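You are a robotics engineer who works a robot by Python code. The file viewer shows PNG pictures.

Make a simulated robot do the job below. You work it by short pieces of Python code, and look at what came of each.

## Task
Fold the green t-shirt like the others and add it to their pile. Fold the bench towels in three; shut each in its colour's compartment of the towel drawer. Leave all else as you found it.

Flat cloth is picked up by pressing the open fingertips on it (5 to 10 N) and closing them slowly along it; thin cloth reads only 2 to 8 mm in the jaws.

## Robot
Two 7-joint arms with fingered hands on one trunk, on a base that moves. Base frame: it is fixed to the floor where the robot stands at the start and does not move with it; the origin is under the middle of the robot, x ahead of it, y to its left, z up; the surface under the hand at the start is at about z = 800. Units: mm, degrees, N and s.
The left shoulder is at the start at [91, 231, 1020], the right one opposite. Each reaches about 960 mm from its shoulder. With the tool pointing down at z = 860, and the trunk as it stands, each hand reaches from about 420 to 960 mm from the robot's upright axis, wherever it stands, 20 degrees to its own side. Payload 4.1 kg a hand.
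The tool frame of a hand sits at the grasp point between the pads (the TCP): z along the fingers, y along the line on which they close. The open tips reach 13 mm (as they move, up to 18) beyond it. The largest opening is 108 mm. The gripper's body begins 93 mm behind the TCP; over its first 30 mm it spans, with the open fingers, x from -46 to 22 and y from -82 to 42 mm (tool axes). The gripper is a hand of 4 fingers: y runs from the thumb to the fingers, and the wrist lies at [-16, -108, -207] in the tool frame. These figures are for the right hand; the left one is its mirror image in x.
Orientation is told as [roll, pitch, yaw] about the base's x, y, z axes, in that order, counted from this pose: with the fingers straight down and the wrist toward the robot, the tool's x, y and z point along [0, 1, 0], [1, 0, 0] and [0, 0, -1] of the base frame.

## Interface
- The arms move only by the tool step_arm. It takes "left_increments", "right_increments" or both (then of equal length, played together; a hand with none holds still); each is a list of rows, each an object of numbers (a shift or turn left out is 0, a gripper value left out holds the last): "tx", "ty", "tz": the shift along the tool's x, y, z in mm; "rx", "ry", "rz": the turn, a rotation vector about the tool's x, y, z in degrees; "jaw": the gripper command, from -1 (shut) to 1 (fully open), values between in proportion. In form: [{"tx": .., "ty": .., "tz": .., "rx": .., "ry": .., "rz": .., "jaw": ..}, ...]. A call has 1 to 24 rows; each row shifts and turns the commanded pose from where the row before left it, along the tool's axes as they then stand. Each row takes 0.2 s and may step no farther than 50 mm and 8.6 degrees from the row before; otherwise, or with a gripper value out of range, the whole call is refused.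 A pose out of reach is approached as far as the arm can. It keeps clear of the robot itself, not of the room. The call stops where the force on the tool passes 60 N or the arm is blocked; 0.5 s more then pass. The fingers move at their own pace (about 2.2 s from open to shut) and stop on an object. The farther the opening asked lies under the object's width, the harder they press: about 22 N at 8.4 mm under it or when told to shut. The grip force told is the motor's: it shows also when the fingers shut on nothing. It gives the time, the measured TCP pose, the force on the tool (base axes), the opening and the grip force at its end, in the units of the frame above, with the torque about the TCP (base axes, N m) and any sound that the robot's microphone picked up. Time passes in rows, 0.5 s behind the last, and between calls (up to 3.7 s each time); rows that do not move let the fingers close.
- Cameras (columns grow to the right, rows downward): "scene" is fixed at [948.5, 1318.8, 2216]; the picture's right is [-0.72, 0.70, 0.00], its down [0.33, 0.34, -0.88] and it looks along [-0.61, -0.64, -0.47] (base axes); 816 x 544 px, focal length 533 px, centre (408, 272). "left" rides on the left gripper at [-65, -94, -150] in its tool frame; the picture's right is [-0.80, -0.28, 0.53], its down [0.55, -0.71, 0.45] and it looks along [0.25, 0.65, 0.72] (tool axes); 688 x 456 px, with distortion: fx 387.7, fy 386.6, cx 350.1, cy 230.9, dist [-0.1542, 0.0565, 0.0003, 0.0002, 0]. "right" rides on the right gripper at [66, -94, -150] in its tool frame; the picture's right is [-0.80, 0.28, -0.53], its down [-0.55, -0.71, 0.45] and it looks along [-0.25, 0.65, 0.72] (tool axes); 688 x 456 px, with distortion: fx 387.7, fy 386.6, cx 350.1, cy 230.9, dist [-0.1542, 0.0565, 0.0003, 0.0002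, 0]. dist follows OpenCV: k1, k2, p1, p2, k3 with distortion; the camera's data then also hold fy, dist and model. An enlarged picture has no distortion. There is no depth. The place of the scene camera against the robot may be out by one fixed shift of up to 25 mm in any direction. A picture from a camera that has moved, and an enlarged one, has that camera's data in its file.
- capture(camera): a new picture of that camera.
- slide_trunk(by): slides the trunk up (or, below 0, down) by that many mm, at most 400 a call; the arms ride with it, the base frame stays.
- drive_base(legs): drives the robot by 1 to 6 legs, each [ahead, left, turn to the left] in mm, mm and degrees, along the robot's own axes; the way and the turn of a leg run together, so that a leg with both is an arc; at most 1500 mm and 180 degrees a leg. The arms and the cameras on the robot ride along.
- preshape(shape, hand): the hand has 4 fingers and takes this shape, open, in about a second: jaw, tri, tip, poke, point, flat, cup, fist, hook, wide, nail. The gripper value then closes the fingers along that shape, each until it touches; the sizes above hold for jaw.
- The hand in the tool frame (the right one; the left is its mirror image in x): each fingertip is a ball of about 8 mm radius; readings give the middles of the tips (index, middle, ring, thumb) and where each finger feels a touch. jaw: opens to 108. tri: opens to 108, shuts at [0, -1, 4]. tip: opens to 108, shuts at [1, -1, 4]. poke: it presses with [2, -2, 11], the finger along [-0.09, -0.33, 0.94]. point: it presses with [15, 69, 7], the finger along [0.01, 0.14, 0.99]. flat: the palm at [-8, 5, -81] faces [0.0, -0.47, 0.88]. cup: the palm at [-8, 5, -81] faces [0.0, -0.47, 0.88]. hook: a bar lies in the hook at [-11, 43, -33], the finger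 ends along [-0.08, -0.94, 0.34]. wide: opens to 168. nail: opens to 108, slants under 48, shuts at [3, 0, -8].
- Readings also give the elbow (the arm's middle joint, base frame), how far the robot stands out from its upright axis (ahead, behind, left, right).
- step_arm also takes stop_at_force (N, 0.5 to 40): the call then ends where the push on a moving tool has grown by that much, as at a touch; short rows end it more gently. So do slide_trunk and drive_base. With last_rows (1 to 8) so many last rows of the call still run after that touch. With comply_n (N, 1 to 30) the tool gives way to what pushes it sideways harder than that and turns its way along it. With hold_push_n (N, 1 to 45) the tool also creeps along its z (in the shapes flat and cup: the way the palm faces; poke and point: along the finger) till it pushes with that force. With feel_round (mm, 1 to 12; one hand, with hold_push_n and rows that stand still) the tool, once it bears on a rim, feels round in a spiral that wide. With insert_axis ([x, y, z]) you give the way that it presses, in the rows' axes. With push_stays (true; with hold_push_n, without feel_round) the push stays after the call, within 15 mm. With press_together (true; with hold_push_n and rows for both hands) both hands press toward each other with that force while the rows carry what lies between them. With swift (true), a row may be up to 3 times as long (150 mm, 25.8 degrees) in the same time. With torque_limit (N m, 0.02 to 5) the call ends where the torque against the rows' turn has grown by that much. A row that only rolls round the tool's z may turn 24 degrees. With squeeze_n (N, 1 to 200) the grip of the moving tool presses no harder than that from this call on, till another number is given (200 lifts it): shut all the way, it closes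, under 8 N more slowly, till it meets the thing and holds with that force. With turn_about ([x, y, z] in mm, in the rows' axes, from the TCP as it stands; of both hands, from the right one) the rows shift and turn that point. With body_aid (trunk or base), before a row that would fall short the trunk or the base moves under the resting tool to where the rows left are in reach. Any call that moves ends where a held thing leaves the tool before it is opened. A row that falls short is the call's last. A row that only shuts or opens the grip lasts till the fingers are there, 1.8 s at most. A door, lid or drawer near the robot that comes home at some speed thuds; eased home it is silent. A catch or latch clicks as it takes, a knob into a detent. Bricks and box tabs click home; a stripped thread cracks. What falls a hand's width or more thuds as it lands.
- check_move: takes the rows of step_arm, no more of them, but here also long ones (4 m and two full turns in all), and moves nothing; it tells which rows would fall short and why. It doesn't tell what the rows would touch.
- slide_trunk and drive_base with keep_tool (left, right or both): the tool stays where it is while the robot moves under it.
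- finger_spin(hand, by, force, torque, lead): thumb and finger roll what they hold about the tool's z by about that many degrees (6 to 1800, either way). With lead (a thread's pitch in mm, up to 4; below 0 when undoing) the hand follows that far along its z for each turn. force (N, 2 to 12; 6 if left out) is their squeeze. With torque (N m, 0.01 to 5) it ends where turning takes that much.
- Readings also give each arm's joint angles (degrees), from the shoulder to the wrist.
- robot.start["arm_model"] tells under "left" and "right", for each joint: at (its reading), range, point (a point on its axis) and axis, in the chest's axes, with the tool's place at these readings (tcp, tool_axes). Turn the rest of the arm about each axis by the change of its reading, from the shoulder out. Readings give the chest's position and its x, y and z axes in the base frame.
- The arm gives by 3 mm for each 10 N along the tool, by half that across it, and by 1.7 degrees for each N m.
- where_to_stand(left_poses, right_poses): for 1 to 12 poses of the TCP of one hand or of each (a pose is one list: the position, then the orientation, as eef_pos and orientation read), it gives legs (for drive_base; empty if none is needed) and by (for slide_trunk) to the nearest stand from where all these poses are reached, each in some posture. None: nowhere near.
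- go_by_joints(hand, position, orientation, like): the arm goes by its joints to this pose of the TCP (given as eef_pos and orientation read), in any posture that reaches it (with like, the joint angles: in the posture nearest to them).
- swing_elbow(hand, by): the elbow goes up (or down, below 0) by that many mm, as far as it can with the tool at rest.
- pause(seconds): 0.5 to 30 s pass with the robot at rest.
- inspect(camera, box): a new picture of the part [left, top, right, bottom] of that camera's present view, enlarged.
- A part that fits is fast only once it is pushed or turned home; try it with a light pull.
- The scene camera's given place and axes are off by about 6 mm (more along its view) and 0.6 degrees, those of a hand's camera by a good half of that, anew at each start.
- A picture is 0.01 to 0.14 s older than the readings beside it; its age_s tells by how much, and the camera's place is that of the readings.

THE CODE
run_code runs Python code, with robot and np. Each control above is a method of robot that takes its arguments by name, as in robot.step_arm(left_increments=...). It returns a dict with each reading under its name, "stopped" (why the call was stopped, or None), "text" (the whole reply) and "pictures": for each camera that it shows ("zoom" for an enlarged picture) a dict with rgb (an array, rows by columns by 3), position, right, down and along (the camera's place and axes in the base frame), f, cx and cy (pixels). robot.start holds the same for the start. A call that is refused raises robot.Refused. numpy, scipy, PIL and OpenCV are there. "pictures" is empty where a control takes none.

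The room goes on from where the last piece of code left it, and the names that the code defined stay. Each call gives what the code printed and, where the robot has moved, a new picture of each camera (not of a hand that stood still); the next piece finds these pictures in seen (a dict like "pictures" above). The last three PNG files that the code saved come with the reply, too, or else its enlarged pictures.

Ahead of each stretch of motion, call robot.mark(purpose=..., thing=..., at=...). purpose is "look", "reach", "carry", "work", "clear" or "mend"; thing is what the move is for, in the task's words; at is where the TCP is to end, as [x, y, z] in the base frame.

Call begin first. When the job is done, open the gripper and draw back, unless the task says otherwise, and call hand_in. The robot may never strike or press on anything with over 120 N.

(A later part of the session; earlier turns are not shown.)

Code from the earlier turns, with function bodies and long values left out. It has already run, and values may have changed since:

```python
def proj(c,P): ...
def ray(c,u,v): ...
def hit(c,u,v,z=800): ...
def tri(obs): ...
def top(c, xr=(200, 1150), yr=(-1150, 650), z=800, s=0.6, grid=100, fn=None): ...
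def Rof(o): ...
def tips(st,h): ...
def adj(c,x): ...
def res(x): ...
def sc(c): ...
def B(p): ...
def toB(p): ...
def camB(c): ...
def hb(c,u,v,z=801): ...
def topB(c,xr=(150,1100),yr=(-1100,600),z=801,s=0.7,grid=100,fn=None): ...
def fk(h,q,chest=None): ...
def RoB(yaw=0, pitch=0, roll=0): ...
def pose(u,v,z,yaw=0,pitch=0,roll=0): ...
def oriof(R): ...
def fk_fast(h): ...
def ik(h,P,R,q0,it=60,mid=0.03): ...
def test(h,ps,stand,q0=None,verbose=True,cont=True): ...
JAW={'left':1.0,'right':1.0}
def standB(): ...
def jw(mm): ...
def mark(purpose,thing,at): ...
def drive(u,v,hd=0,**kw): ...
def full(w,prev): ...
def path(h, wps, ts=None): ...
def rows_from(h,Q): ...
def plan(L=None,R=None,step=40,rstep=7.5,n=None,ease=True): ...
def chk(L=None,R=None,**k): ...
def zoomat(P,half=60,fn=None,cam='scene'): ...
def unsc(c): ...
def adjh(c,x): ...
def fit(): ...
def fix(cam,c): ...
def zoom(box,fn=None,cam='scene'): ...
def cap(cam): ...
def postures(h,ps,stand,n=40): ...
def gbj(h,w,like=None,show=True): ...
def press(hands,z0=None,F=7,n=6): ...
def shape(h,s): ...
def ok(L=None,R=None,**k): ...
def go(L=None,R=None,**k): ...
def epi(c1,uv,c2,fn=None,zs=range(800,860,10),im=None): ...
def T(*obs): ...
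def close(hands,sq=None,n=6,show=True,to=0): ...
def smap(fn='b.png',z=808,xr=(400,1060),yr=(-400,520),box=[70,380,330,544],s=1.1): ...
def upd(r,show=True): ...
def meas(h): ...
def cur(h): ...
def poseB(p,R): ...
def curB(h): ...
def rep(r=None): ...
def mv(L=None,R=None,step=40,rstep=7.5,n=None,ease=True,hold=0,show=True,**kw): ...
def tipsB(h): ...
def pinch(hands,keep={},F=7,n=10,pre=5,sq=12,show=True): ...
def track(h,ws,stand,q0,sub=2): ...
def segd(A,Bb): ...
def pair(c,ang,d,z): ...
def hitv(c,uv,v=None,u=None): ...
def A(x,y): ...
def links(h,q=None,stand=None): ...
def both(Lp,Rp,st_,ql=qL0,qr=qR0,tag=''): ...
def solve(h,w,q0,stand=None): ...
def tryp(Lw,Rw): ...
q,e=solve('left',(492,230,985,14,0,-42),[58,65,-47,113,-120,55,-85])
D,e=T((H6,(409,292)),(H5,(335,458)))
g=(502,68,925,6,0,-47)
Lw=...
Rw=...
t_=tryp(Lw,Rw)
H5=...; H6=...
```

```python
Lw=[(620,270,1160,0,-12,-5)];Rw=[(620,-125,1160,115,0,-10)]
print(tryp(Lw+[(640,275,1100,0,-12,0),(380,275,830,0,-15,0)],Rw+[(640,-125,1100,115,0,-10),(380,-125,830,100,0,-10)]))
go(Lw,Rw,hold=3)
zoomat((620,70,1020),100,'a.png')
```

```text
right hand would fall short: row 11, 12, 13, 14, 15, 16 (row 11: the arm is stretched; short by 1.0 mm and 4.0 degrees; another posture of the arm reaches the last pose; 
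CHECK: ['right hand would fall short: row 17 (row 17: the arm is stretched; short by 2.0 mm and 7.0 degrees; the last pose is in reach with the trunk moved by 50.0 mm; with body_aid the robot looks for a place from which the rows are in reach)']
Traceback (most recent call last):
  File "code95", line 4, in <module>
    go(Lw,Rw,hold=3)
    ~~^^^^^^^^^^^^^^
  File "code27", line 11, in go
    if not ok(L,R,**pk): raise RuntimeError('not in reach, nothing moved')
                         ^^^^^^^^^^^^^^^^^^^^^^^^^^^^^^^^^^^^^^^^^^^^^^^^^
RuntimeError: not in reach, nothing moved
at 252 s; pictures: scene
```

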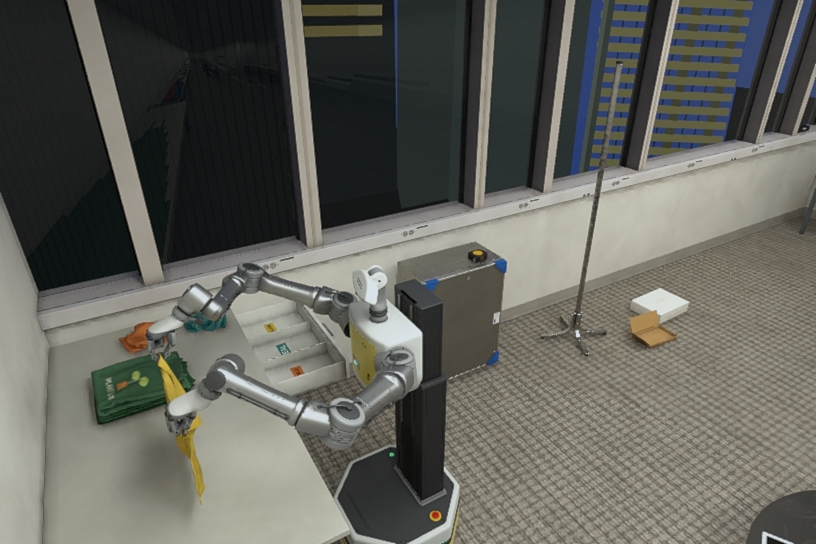

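```python
Lw=[(570,272,1140,0,-12,-5)];Rw=[(570,-125,1140,120,0,-12)]
go(Lw,Rw,hold=3)
zoomat((580,70,1000),100,'a.png')
```

```text
L [572.2, 270.5, 1139.5, -0.2, -12.2, -4.9] F [0.5, 0.2, -0.4] w 0.1 g 14.3 q [91, 66, -56, 88, -108, 74, -134]
  R [571.5, -122.8, 1141.0, 119.7, -0.3, -11.9] F [0.1, -1.2, 0.4] w 11.6 g 13.5 q [95, 46, -48, 56, 122, -105, -78]
  t 257.3 stand [-143.5, 66.6, 1099.8, 0.2]
at 258 s; pictures: scene, right, left, a.png
```

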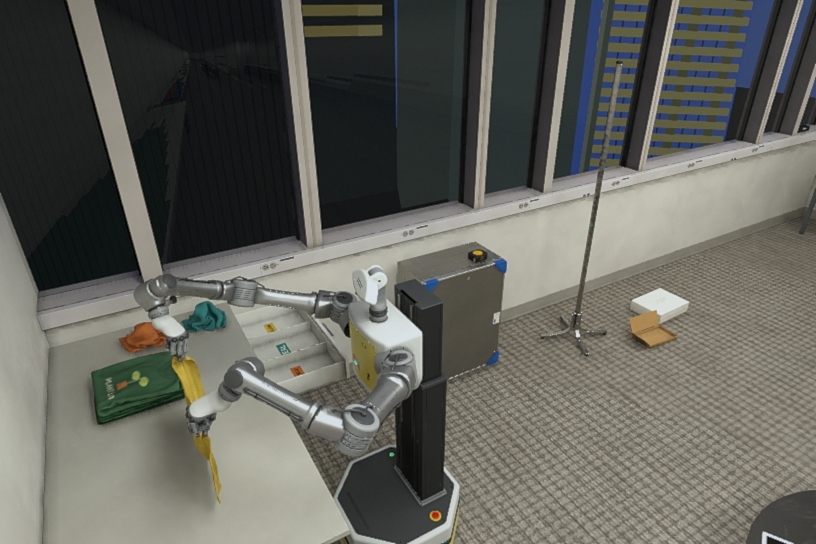

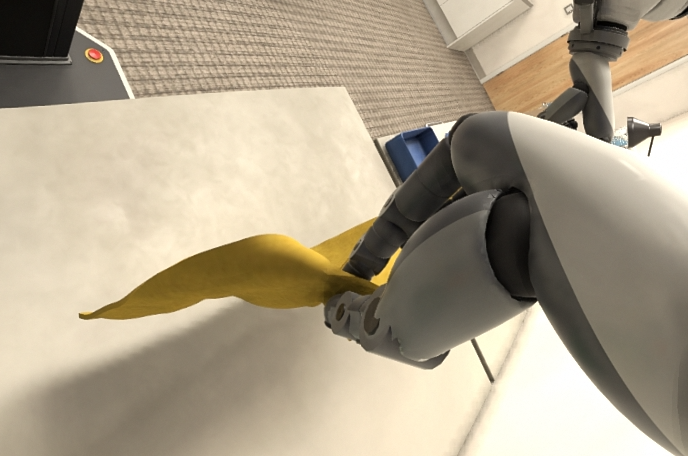

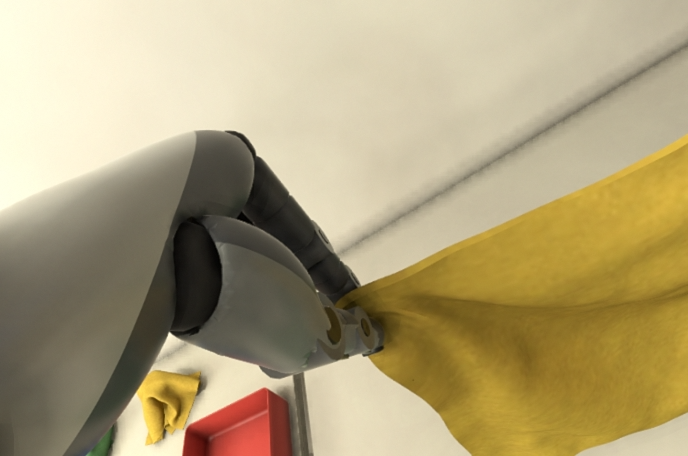

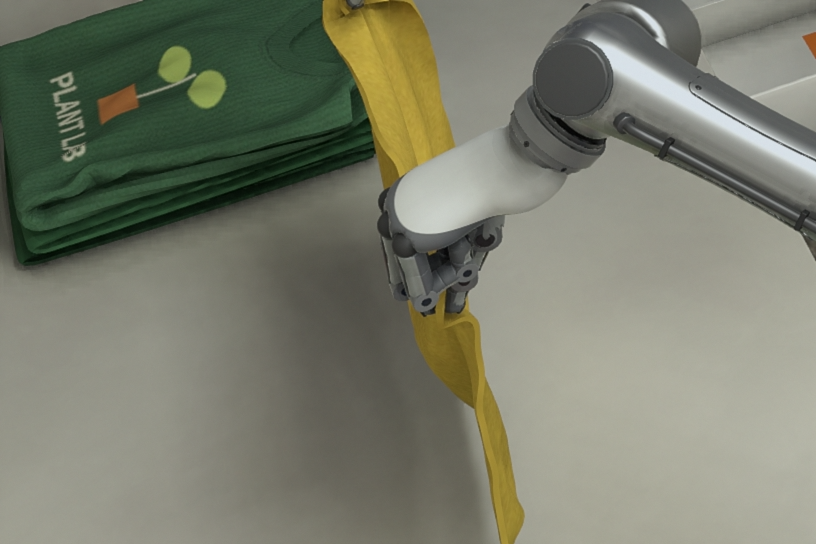

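```python
mark('work','yellow towel',(700,275,825))
drive(-65,70,0,keep_tool='both')
Lw=[(430,275,1125,0,-8,-5),(425,275,1085,0,-6,-5),(470,275,1025,0,-3,-5),(590,275,915,0,5,-3),(700,275,828,2,18,0)]
Rw=[(430,-127,1125,120,0,-5),(425,-127,1085,120,0,-5),(470,-127,1025,120,0,-5),(590,-127,915,112,0,-8),(700,-127,828,100,0,-12)]
print(tryp(Lw,Rw))
```

```text
L [568.5, 271.6, 1140.2, -0.3, -12.2, -4.9] F [0.2, -0.7, -0.9] w 0.1 g 13.9 q [90, 73, -54, 104, -106, 78, -126]
  R [571.3, -121.5, 1140.1, 120.0, -0.2, -12.0] F [0.2, -0.1, -0.3] w 11.6 g 13.6 q [89, 58, -45, 82, 129, -97, -67]
  t 260.7 stand [-71.3, 66.6, 1099.1, 0.1]
every row is in reach
at 261 s; pictures: scene
```

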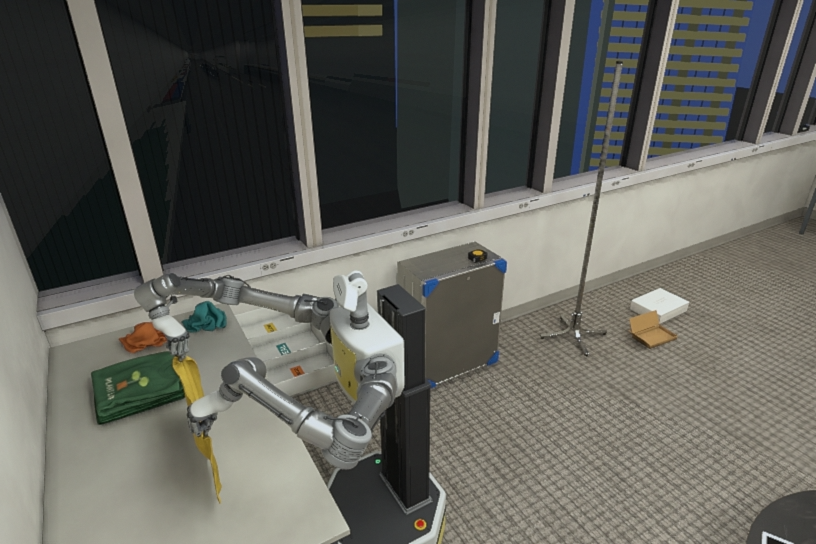

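```python
Lw=[(410,275,1125,0,-5,-5),(425,275,1075,0,-4,-5),(480,275,1020,0,-2,-5),(595,275,915,0,5,-3),(705,275,828,2,18,0)]
Rw=[(410,-127,1125,120,0,-3),(425,-127,1075,120,0,-4),(480,-127,1020,120,0,-5),(595,-127,915,112,0,-8),(705,-127,828,100,0,-12)]
go(Lw,Rw,step=30,hold=2)
def tmap(fn='b.png',z=804,xr=(300,900),yr=(-330,450),s=1.2,box=[100,380,320,544],fa=None):
    c=zoom(box,fa);topB(c,xr=xr,yr=yr,z=z,s=s,grid=50,fn=fn);return c
c=tmap(fa='a.png')
```

```text
L [705.0, 275.5, 827.8, 1.7, 18.1, 0.2] F [-0.8, 0.5, 0.3] w 0.1 g 14.3 q [76, 42, -67, 52, -103, 71, -153]
  R [705.3, -127.4, 829.4, 100.0, 0.1, -12.1] F [-0.7, 0.4, 0.2] w 11.6 g 13.9 q [70, 43, -55, 64, 108, -72, -77]
  t 267.5 stand [-71.3, 66.6, 1099.0, 0.1]
at 268 s; pictures: scene, right, left, a.png, b.png
```

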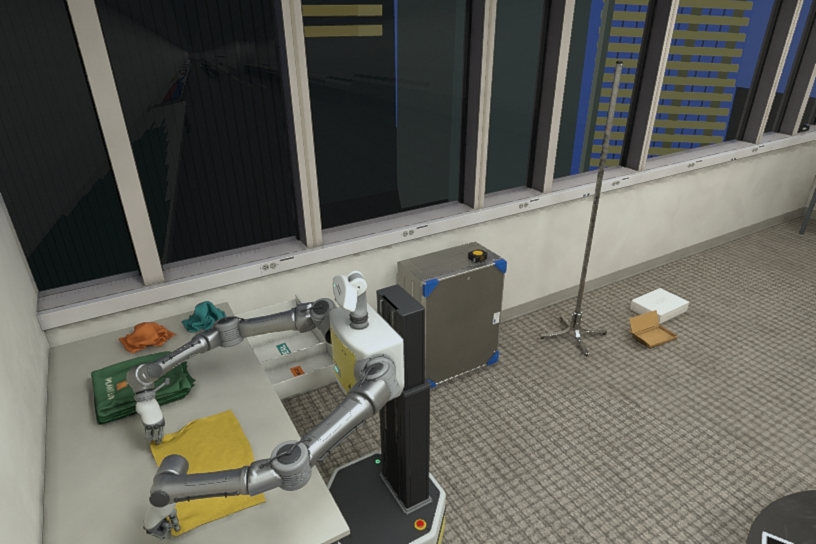

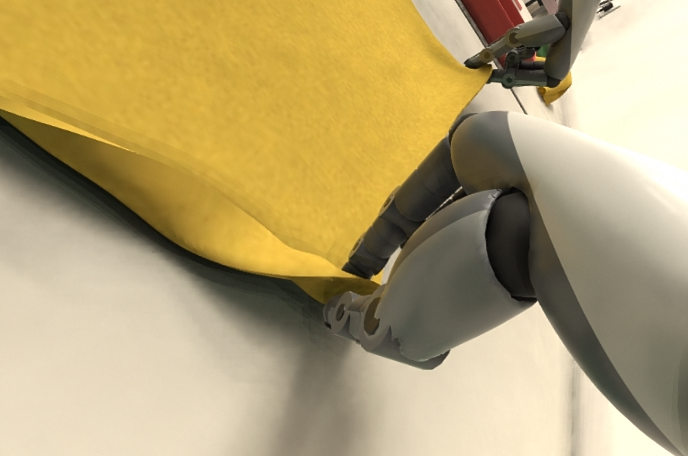

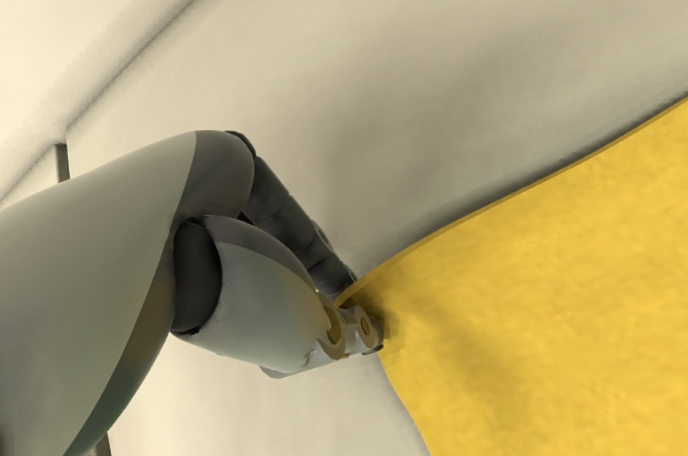

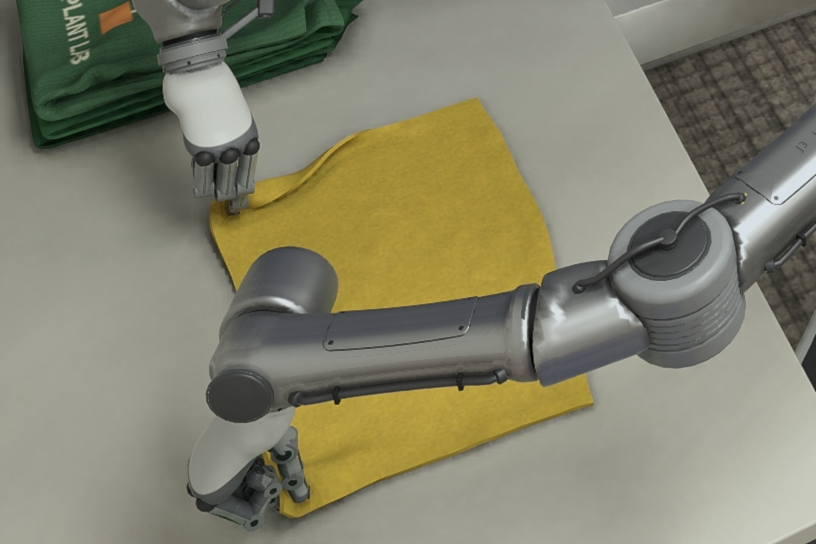

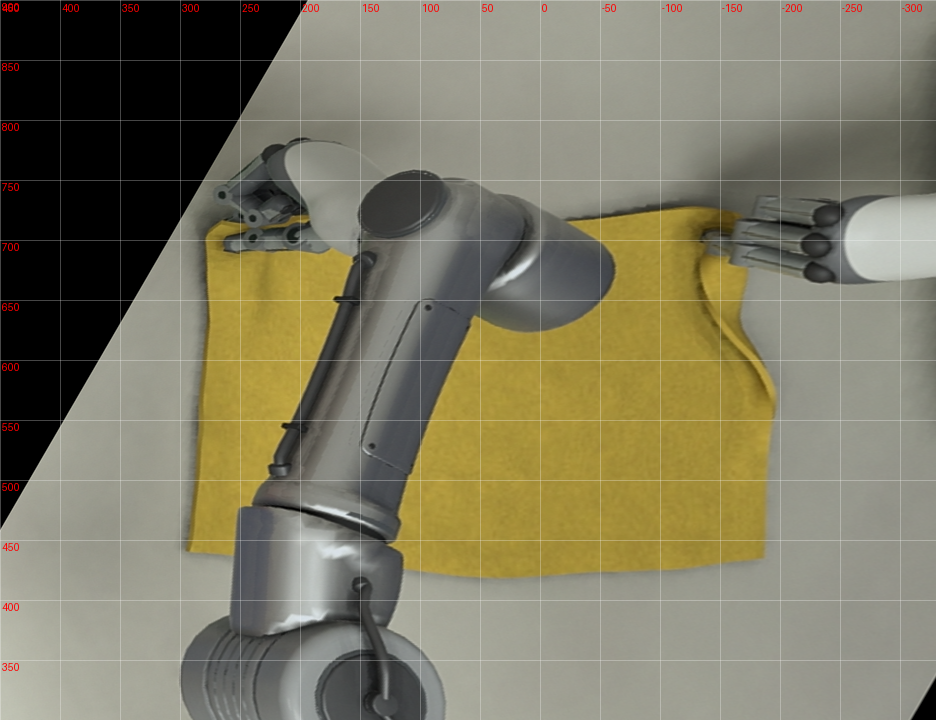

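```python
mark('clear','yellow towel',(690,-185,880))
go(R=[(707,-135,824,100,0,-12,0),(708,-148,822,100,0,-12,22),(710,-185,823,98,0,-10,34),(708,-205,850,95,0,-6,40),(620,-120,930,90,0,0,40)],step=28,hold=2)
c=tmap(fa='a.png')
Lw=[(705,275,828,2,18,0),(705,275,828,2,18,0),(705,132,965,2,8,15),(705,-10,838,2,5,38)]
for y in (90,70):
    Rw=[(480,200,900,y,0,0),(455,268,815,y,0,0),(455,132,955,y,-12,0),(455,0,835,y,-28,0)]
    print(tryp(Lw,Rw))
```

```text
L [704.9, 275.4, 828.2, 1.8, 17.9, 0.1] F [-0.0, 0.9, 0.0] w 0.1 g 13.8 q [76, 42, -68, 52, -103, 71, -153]
  R [618.4, -119.3, 929.0, 90.1, 0.1, -0.1] F [0.1, -0.4, -0.8] w 37.5 g 0.1 q [74, 56, -56, 86, 114, -74, -47]
  t 270.9 stand [-71.3, 66.6, 1101.0, 0.1]
left hand would fall short: row 23, 24 (row 23: joint 5 at its end (1 is at the shoulder); short by 10.0 mm and 1.0 degrees; no clear posture reaches the last pose from h
left hand would fall short: row 23, 24 (row 23: joint 5 at its end (1 is at the shoulder); short by 10.0 mm and 1.0 degrees; no clear posture reaches the last pose from h
at 271 s; pictures: scene, right, a.png, b.png
```

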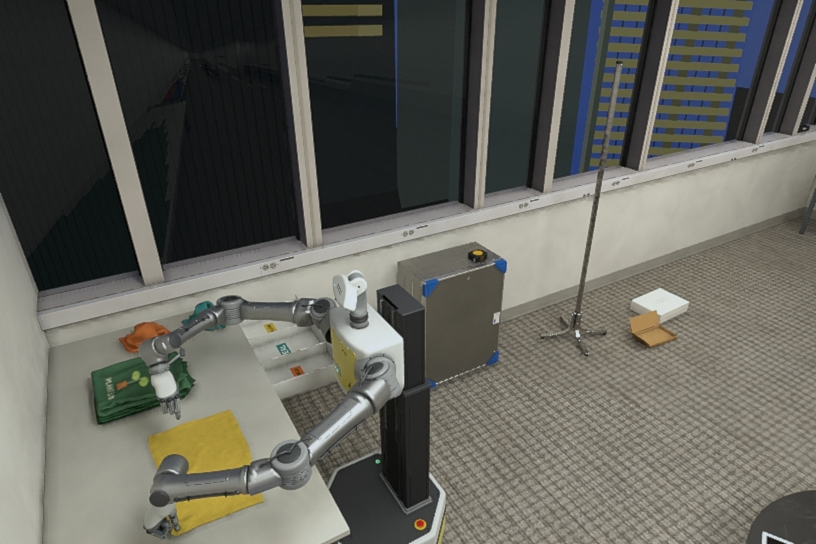

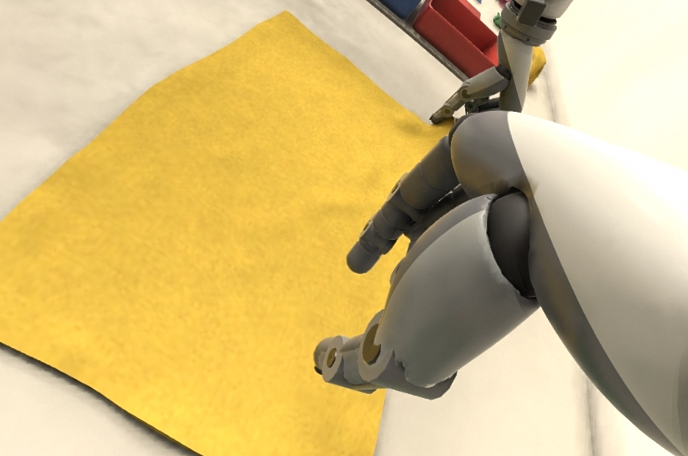

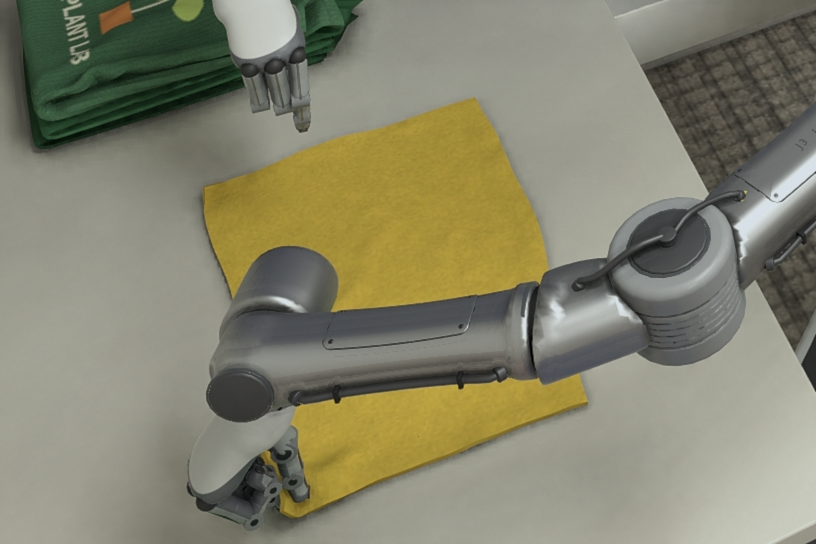

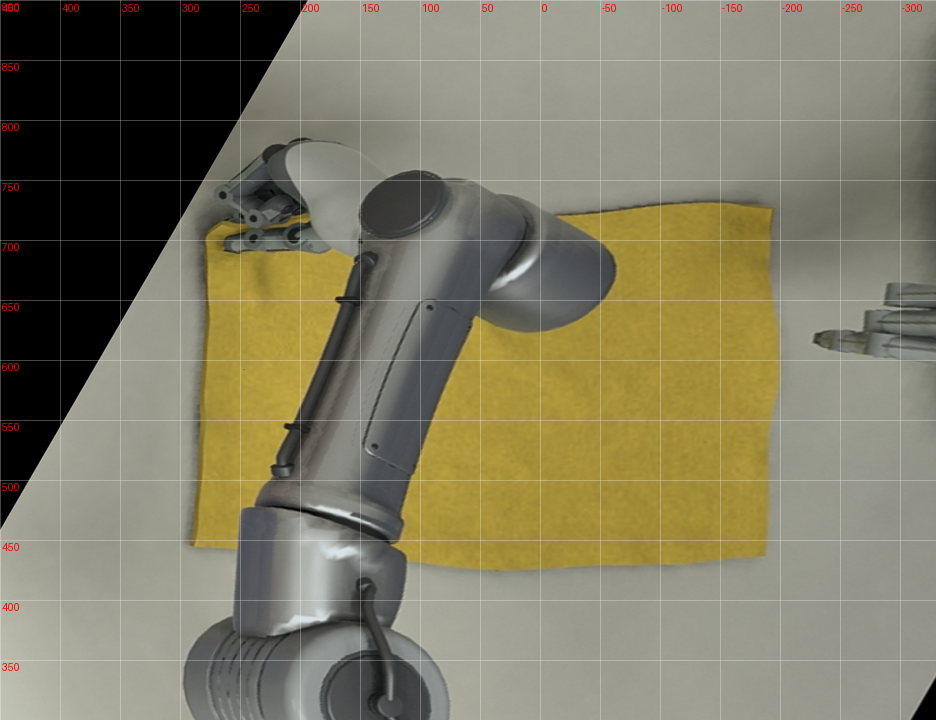

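```python
Rw=[(490,190,900,88,0,0,40),(463,262,860,88,0,0,40),(463,263,815,88,0,0),(460,132,955,88,-12,0),(458,0,835,88,-28,0)]
for p,rl in ((12,35),(5,28),(15,42)):
    Lw=[(705,275,828,2,18,0)]*3+[(705,132,965,2,(18+p)/2,rl/2),(705,-10,838,2,p,rl)]
    print(p,rl,tryp(Lw,Rw))
mark('reach','yellow towel',(463,263,820))
go(R=Rw[:2]+[(463,263,826,88,-1,0,40)],step=40,hold=1)
print(tipsB('right')[[0,3]]);cr=cap('right');zoom([230,200,450,400],'a.png','right')
```

```text
12 35 left hand would fall short: row 22, 23, 24 (row 22: joint 4 at its end (1 is at the shoulder); short by 8.0 mm and 1.0 degrees; no clear posture reaches the last pose fro
5 28 every row is in reach
15 42 left hand would fall short: row 21, 22, 23, 24 (row 21: joint 4 at its end (1 is at the shoulder); short by 4.0 mm and 1.0 degrees; no clear posture reaches the last pose
  L [704.9, 277.0, 827.2, 1.8, 17.9, 0.1] F [0.2, 0.1, -0.4] w 0.1 g 14.5 q [76, 42, -68, 52, -103, 71, -153]
  R [460.6, 260.7, 827.9, 88.2, -1.0, 0.1] F [0.3, 0.1, 0.0] w 37.7 g 0.0 q [78, 22, -76, 102, 74, -50, 8]
  t 275.2 stand [-71.3, 66.6, 1099.8, 0.1]
[[461.7 287.2 823.2]
 [461.9 233.  824. ]]
at 275 s; pictures: scene, right, a.png
```

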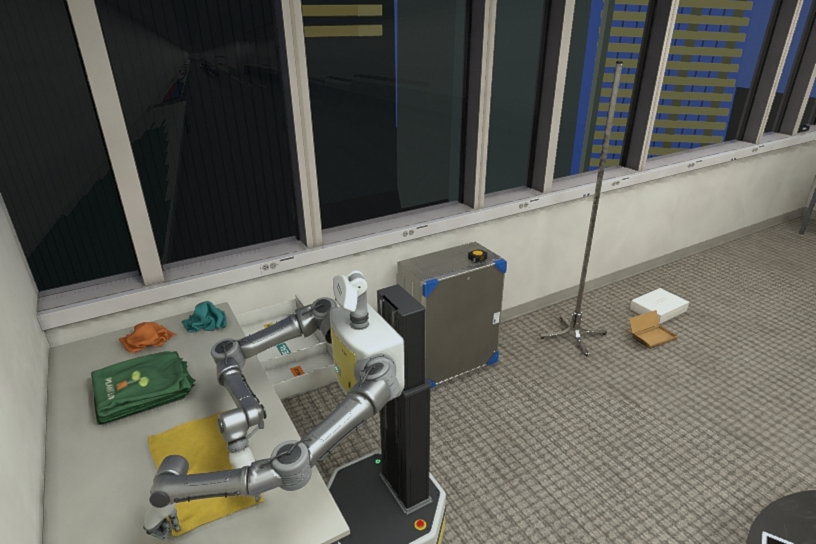

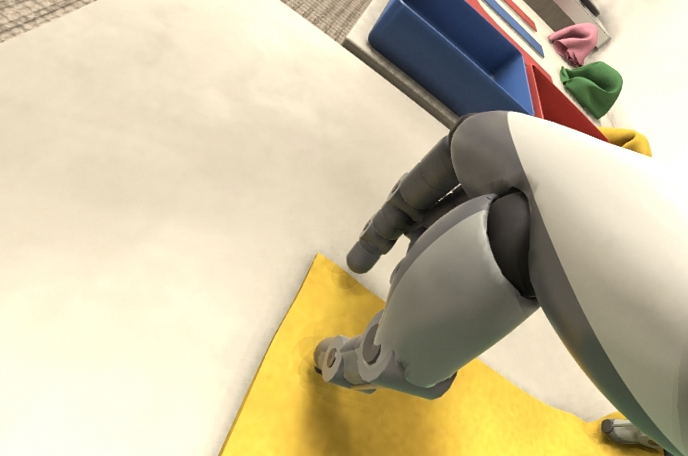

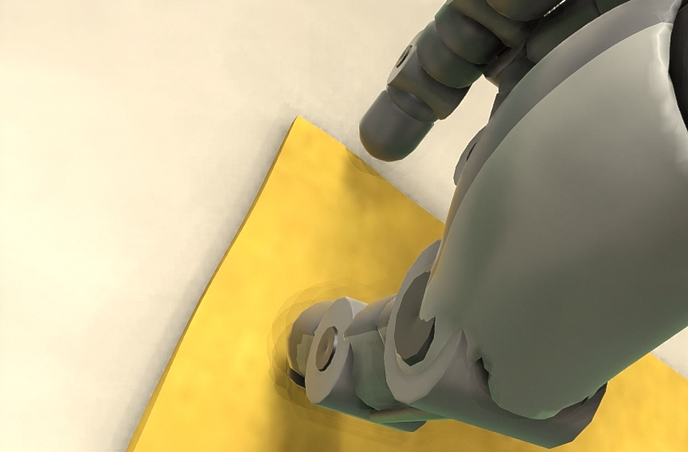

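```python
print(hb(cr,319,253,804).round(1))
mark('work','yellow towel',(458,0,835))
mv(R=[(463,266,817,88,-1,0)],n=2,show=False)
pinch(['right'],{'right':-0.7},F=6,sq=14,pre=4,n=8)
zoom([230,200,450,400],'a.png','right')
```

```text
[443.4 289.6 804. ]
  L [704.6, 277.2, 827.4, 1.8, 17.9, 0.1] F [-0.1, -0.8, 0.5] w 0.1 g 13.8 q [76, 42, -68, 52, -103, 71, -153]
  R [461.3, 253.4, 813.4, 88.3, -1.1, 0.1] F [0.7, 2.0, 7.6] w 12.2 g 14.1 q [76, 22, -76, 102, 73, -50, 8]
  t 279.2 stand [-71.3, 66.6, 1101.1, 0.1]
at 279 s; pictures: scene, right, a.png
```

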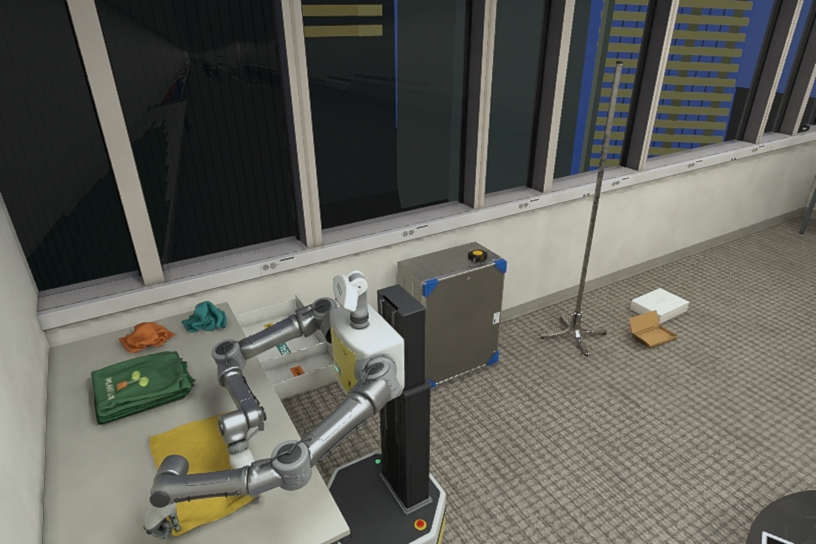

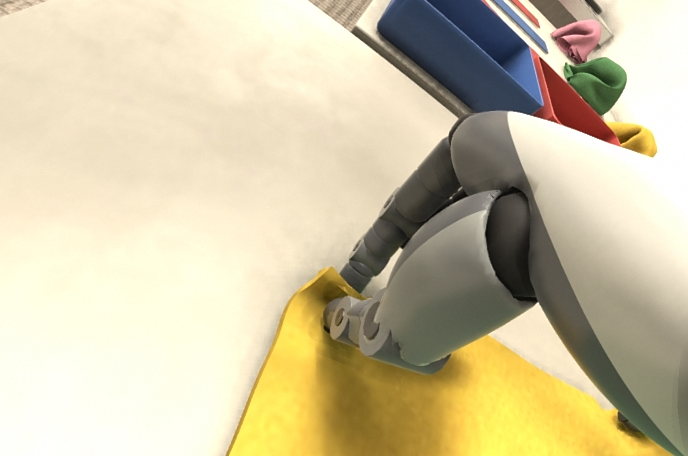

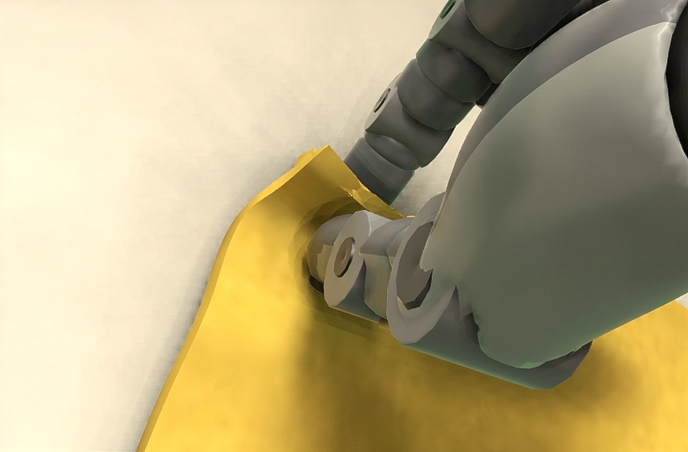

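```python
Lw=[(705,235,890,2,15,5),(705,140,950,2,10,14),(705,55,895,2,6,23),(705,12,840,2,4,28)]
Rw=[(458,222,875,88,-4,0),(456,140,935,88,-12,0),(455,62,885,88,-22,0),(455,22,835,88,-28,0)]
go(Lw,Rw,step=24,hold=2)
c=tmap(fa='a.png')
```

```text
L [707.1, 6.3, 839.6, 2.3, 4.0, 28.3] F [-2.9, 0.8, -0.4] w 0.1 g 13.8 q [95, -2, -82, 20, -123, 77, -142]
  R [454.5, 17.9, 832.4, 87.5, -28.1, -0.3] F [3.9, -0.7, 0.5] w 4.1 g 14.1 q [48, 59, -55, 122, 105, -33, -36]
  t 283.7 stand [-71.3, 66.6, 1099.7, 0.1]
at 284 s; pictures: scene, right, left, a.png, b.png
```

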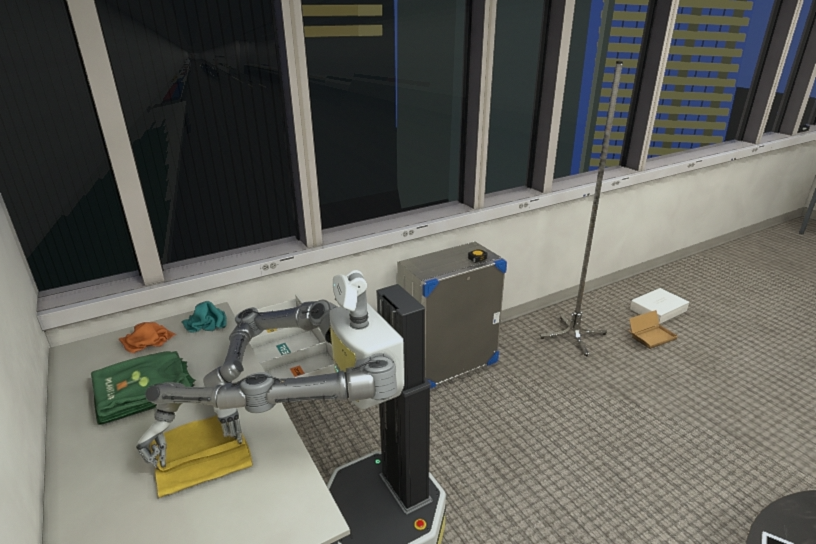

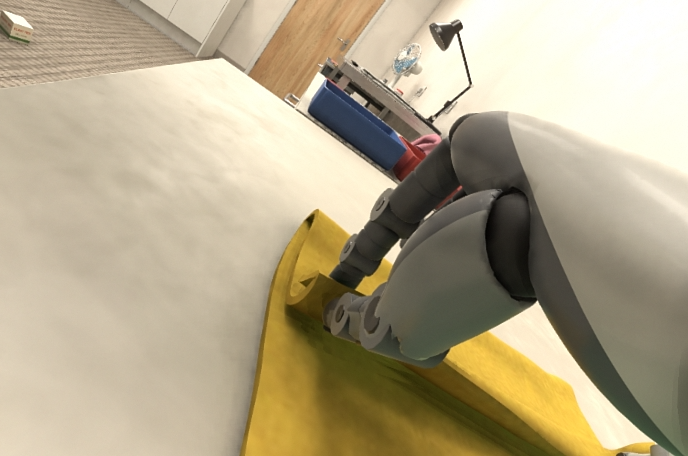

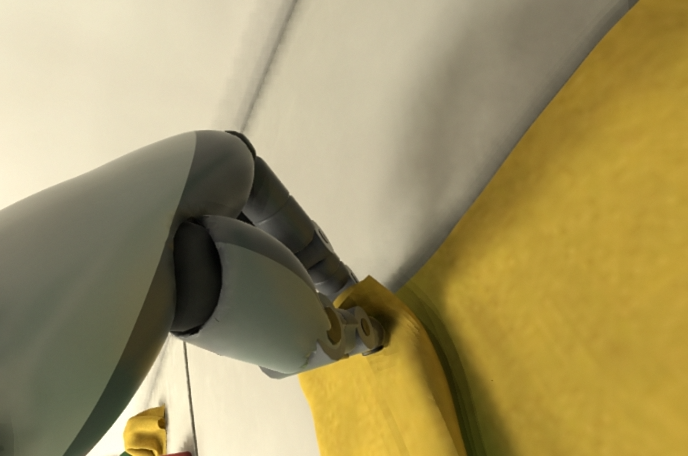

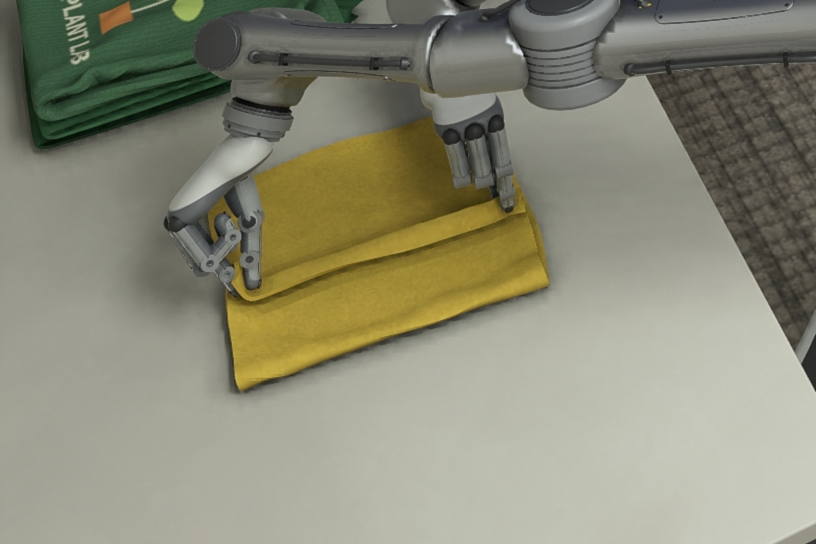

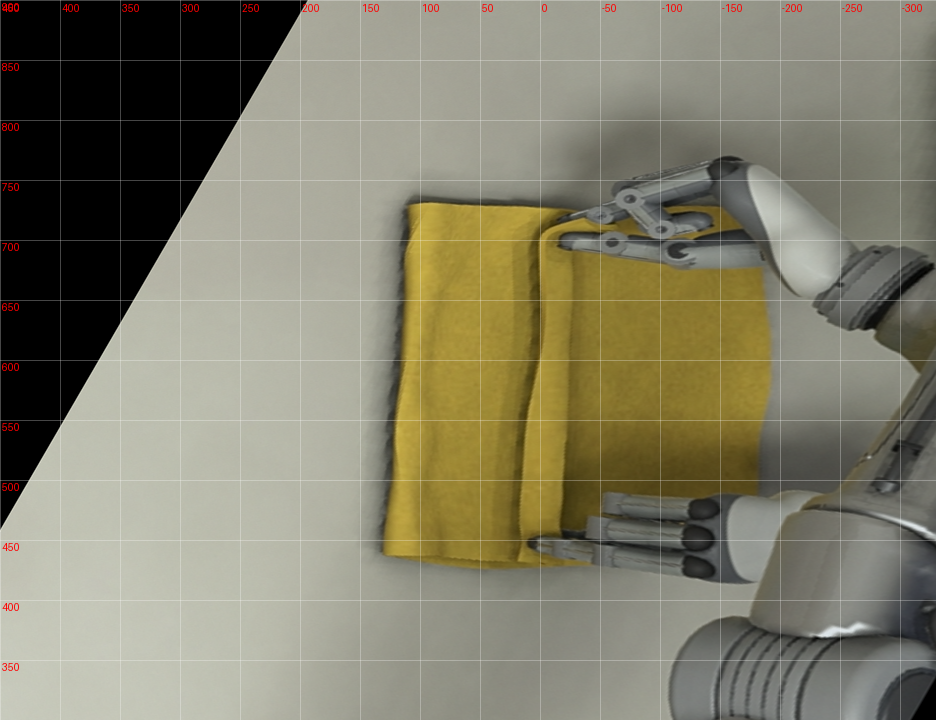

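```python
mark('clear','yellow towel',(700,-60,900))
Lw=[(700,14,842,2,4,27,0),(702,12,845,2,4,25,22),(704,-5,852,2,3,20,36),(704,-35,880,0,0,10,40),(700,-70,930,-5,0,0,40)]
Rw=[(457,22,834,88,-28,0,0),(457,18,835,88,-26,0,22),(457,-5,838,88,-18,0,32),(457,-40,862,88,-8,0,40),(457,-110,920,88,0,0,40)]
go(Lw,Rw,step=28,hold=2)
c=tmap(fa='a.png')
```

```text
L [702.4, -73.3, 930.1, -4.7, 0.0, 0.2] F [0.0, 0.0, -0.1] w 38.7 g 0.0 q [96, 12, -70, 44, -117, 68, -130]
  R [455.9, -110.8, 919.0, 87.7, -0.0, -0.1] F [-0.1, 0.8, -0.1] w 40.6 g 0.1 q [66, 74, -56, 126, 109, -59, -25]
  t 286.8 stand [-71.3, 66.6, 1099.7, 0.1]
at 287 s; pictures: scene, right, left, a.png, b.png
```

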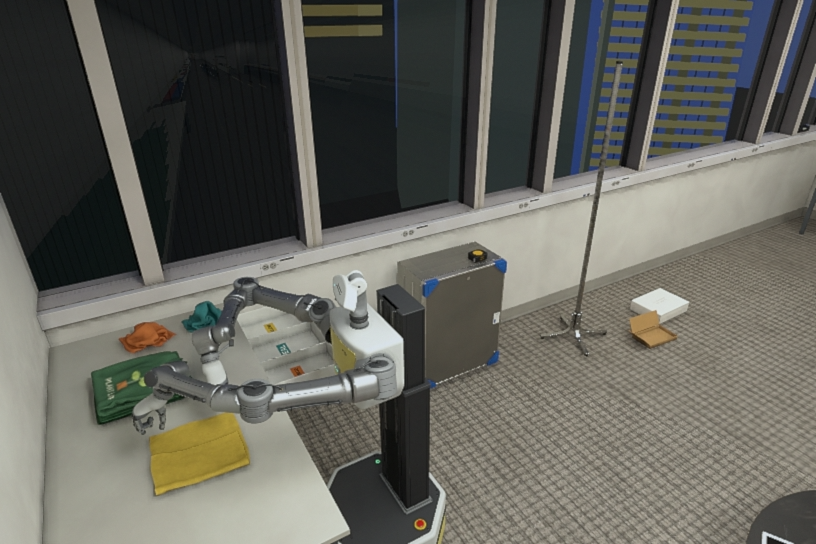

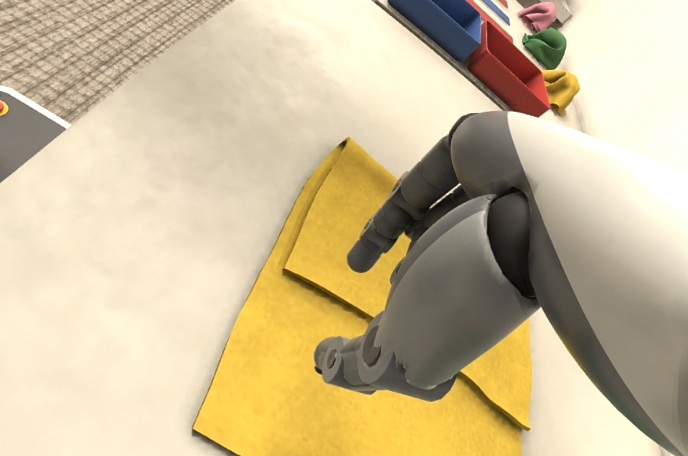

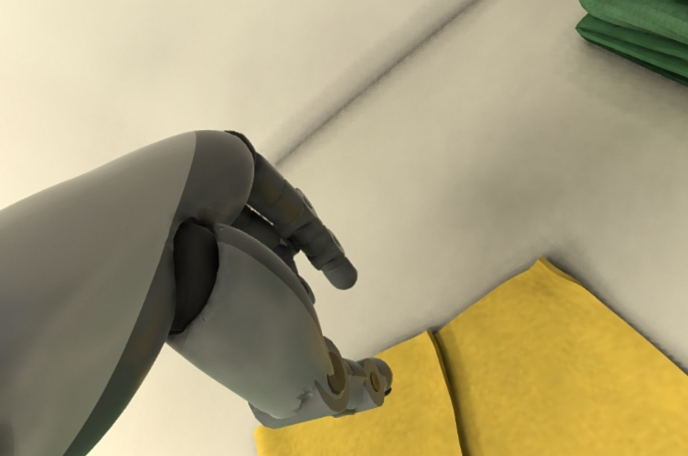

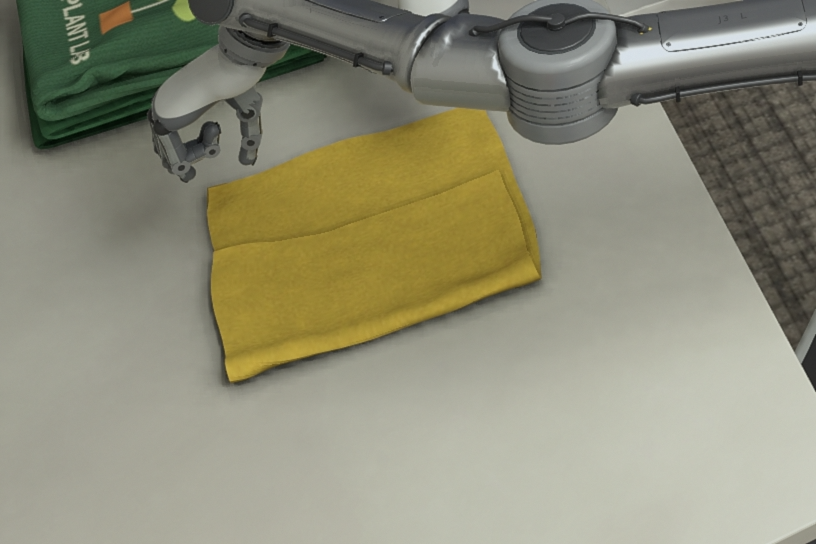

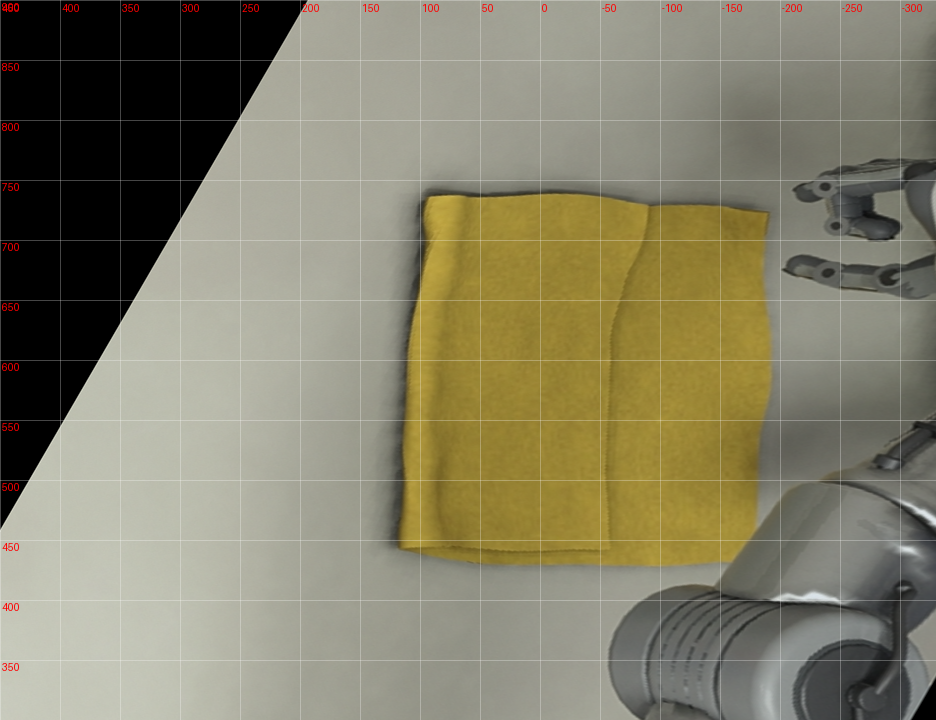

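```python
mark('mend','yellow towel',(660,95,822))
go([(670,10,880,0,0,0,40),(660,35,826,0,-1.5,0,40)],[(540,-150,870,70,0,0,40),(570,-150,820,60,-1.5,0,40)],step=35)
upd(robot.step_arm(right_increments=[dict(jaw=JAW['right'])]*5,hold_push_n=5,push_stays=True))
upd(robot.step_arm(left_increments=[dict(jaw=JAW['left'])]*5+[dict(tx=7.)]*7+[dict()],hold_push_n=2))
c=tmap(fa='a.png')
```

```text
L [659.8, 33.7, 824.6, 0.3, -1.1, 0.2] F [-0.1, 0.6, 0.5] w 38.7 g 0.0 q [86, 27, -78, 72, -125, 68, -110]
  R [567.1, -151.9, 818.4, 59.7, -1.9, -0.1] F [-0.2, -0.8, -0.3] w 40.6 g 0.1 q [59, 68, -64, 112, 86, -44, -6]
  t 289.2 stand [-71.3, 66.6, 1097.7, 0.1]
  L [659.5, 33.1, 824.9, 0.4, -1.1, 0.2] F [0.4, 0.9, -0.4] w 38.7 g 0.1 q [86, 27, -78, 72, -125, 68, -110]
  R [567.3, -151.6, 815.7, 59.7, -1.6, -0.2] F [-0.9, -0.5, 5.6] w 39.1 g 0.1 q [59, 68, -64, 111, 85, -45, -6]
  t 290.7 stand [-71.3, 66.6, 1097.6, 0.1]
  L [659.8, 81.6, 817.9, 0.4, -1.1, 0.1] F [-0.6, -0.8, 2.0] w 38.2 g 4.3 q [84, 33, -79, 76, -125, 66, -110]
  R [567.6, -149.8, 816.7, 59.9, -1.7, -0.3] F [1.5, 1.0, 6.2] w 30.0 g 0.4 q [59, 68, -64, 111, 85, -44, -6]
  t 293.8 stand [-71.3, 66.6, 1097.6, 0.1]
at 294 s; pictures: scene, right, left, a.png, b.png
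```

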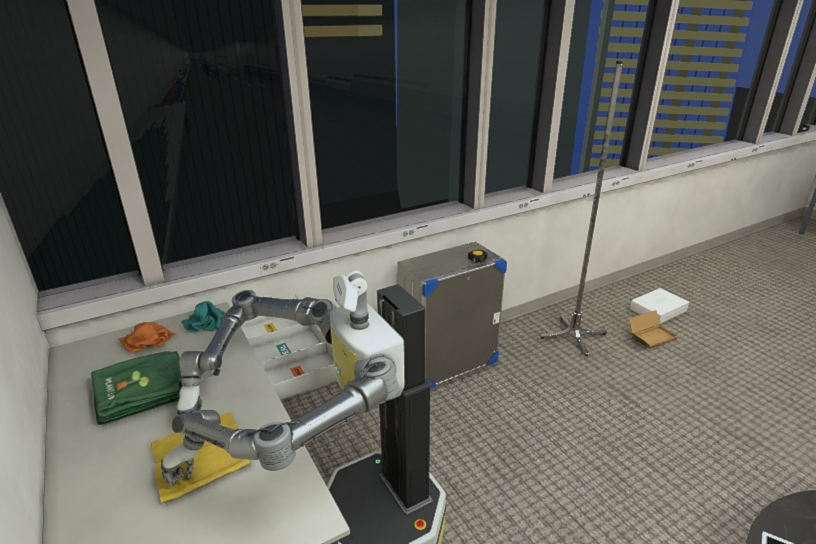

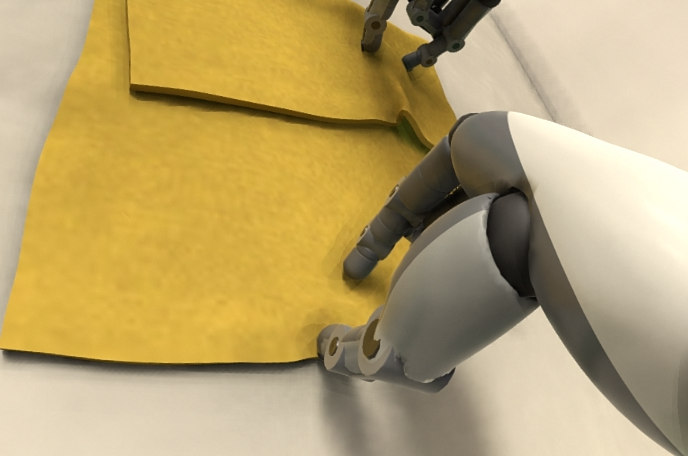

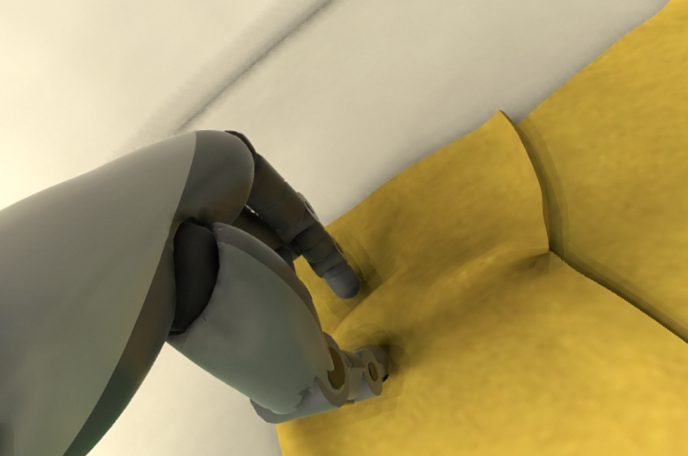

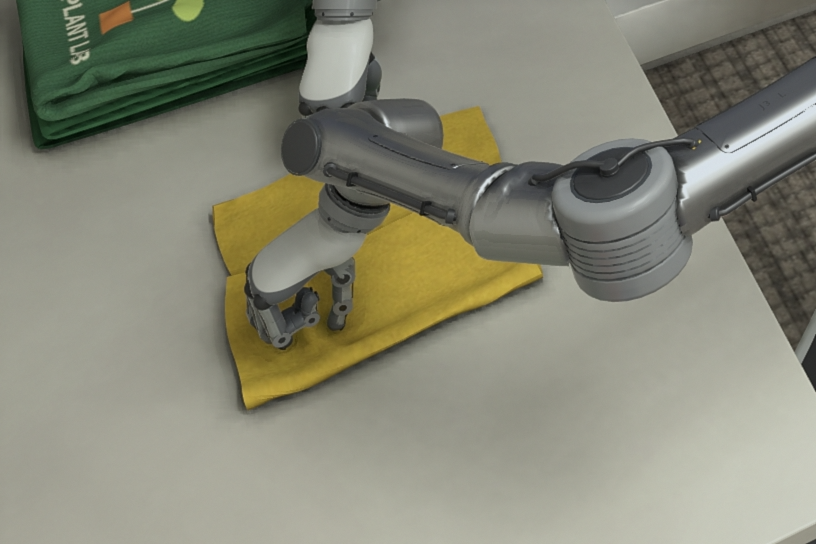

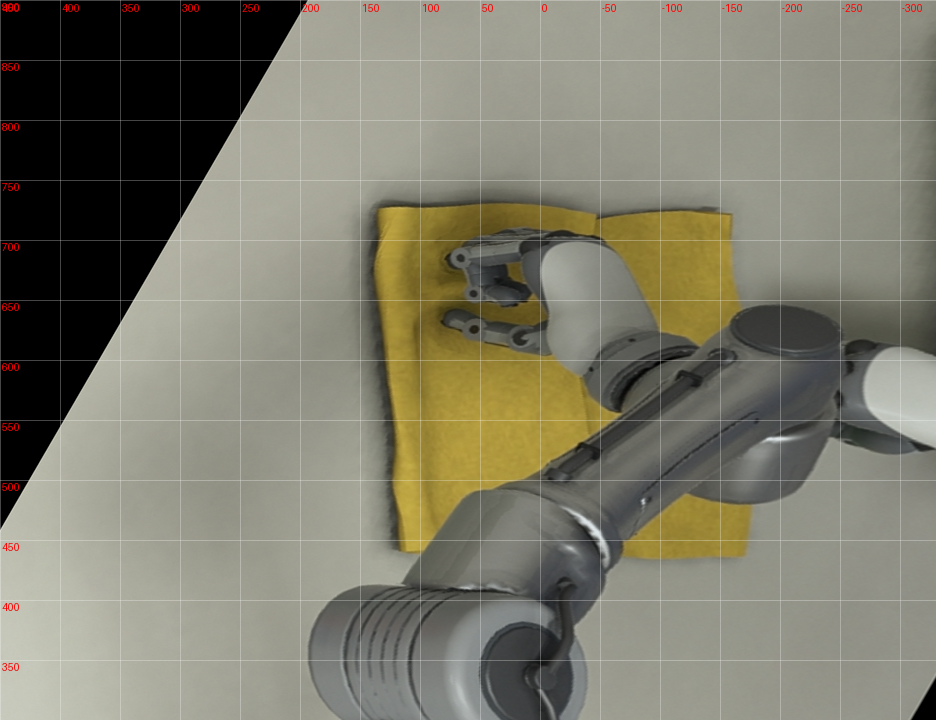

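```python
mark('mend','yellow towel',(652,-30,850))
go([(660,80,845,0,-1.5,0,40),(655,20,880,0,-1.5,0,40)],[(567,-150,845,60,0,0,40),(480,-150,890,80,0,0,40)],step=30,hold=1)
c=tmap(fa='a.png');Rz=zoom([330,230,600,440],'c.png','left')
```

```text
STOPPED: stopped in row 3 (left hand): the held thing left the tool; the commanded pose is now the measured one
  L [662.0, 80.9, 838.4, -0.1, -1.5, -0.1] F [0.1, 0.2, 0.2] w 39.5 g 0.0 q [85, 34, -79, 77, -124, 66, -111]
  R [567.1, -151.7, 830.4, 59.7, -0.4, 0.0] F [0.4, -0.1, -0.7] w 38.1 g 0.0 q [60, 68, -64, 112, 87, -47, -5]
  t 295.1 stand [-71.2, 66.6, 1096.3, 0.1]
at 295 s; pictures: scene, right, left, a.png, b.png, c.png
```

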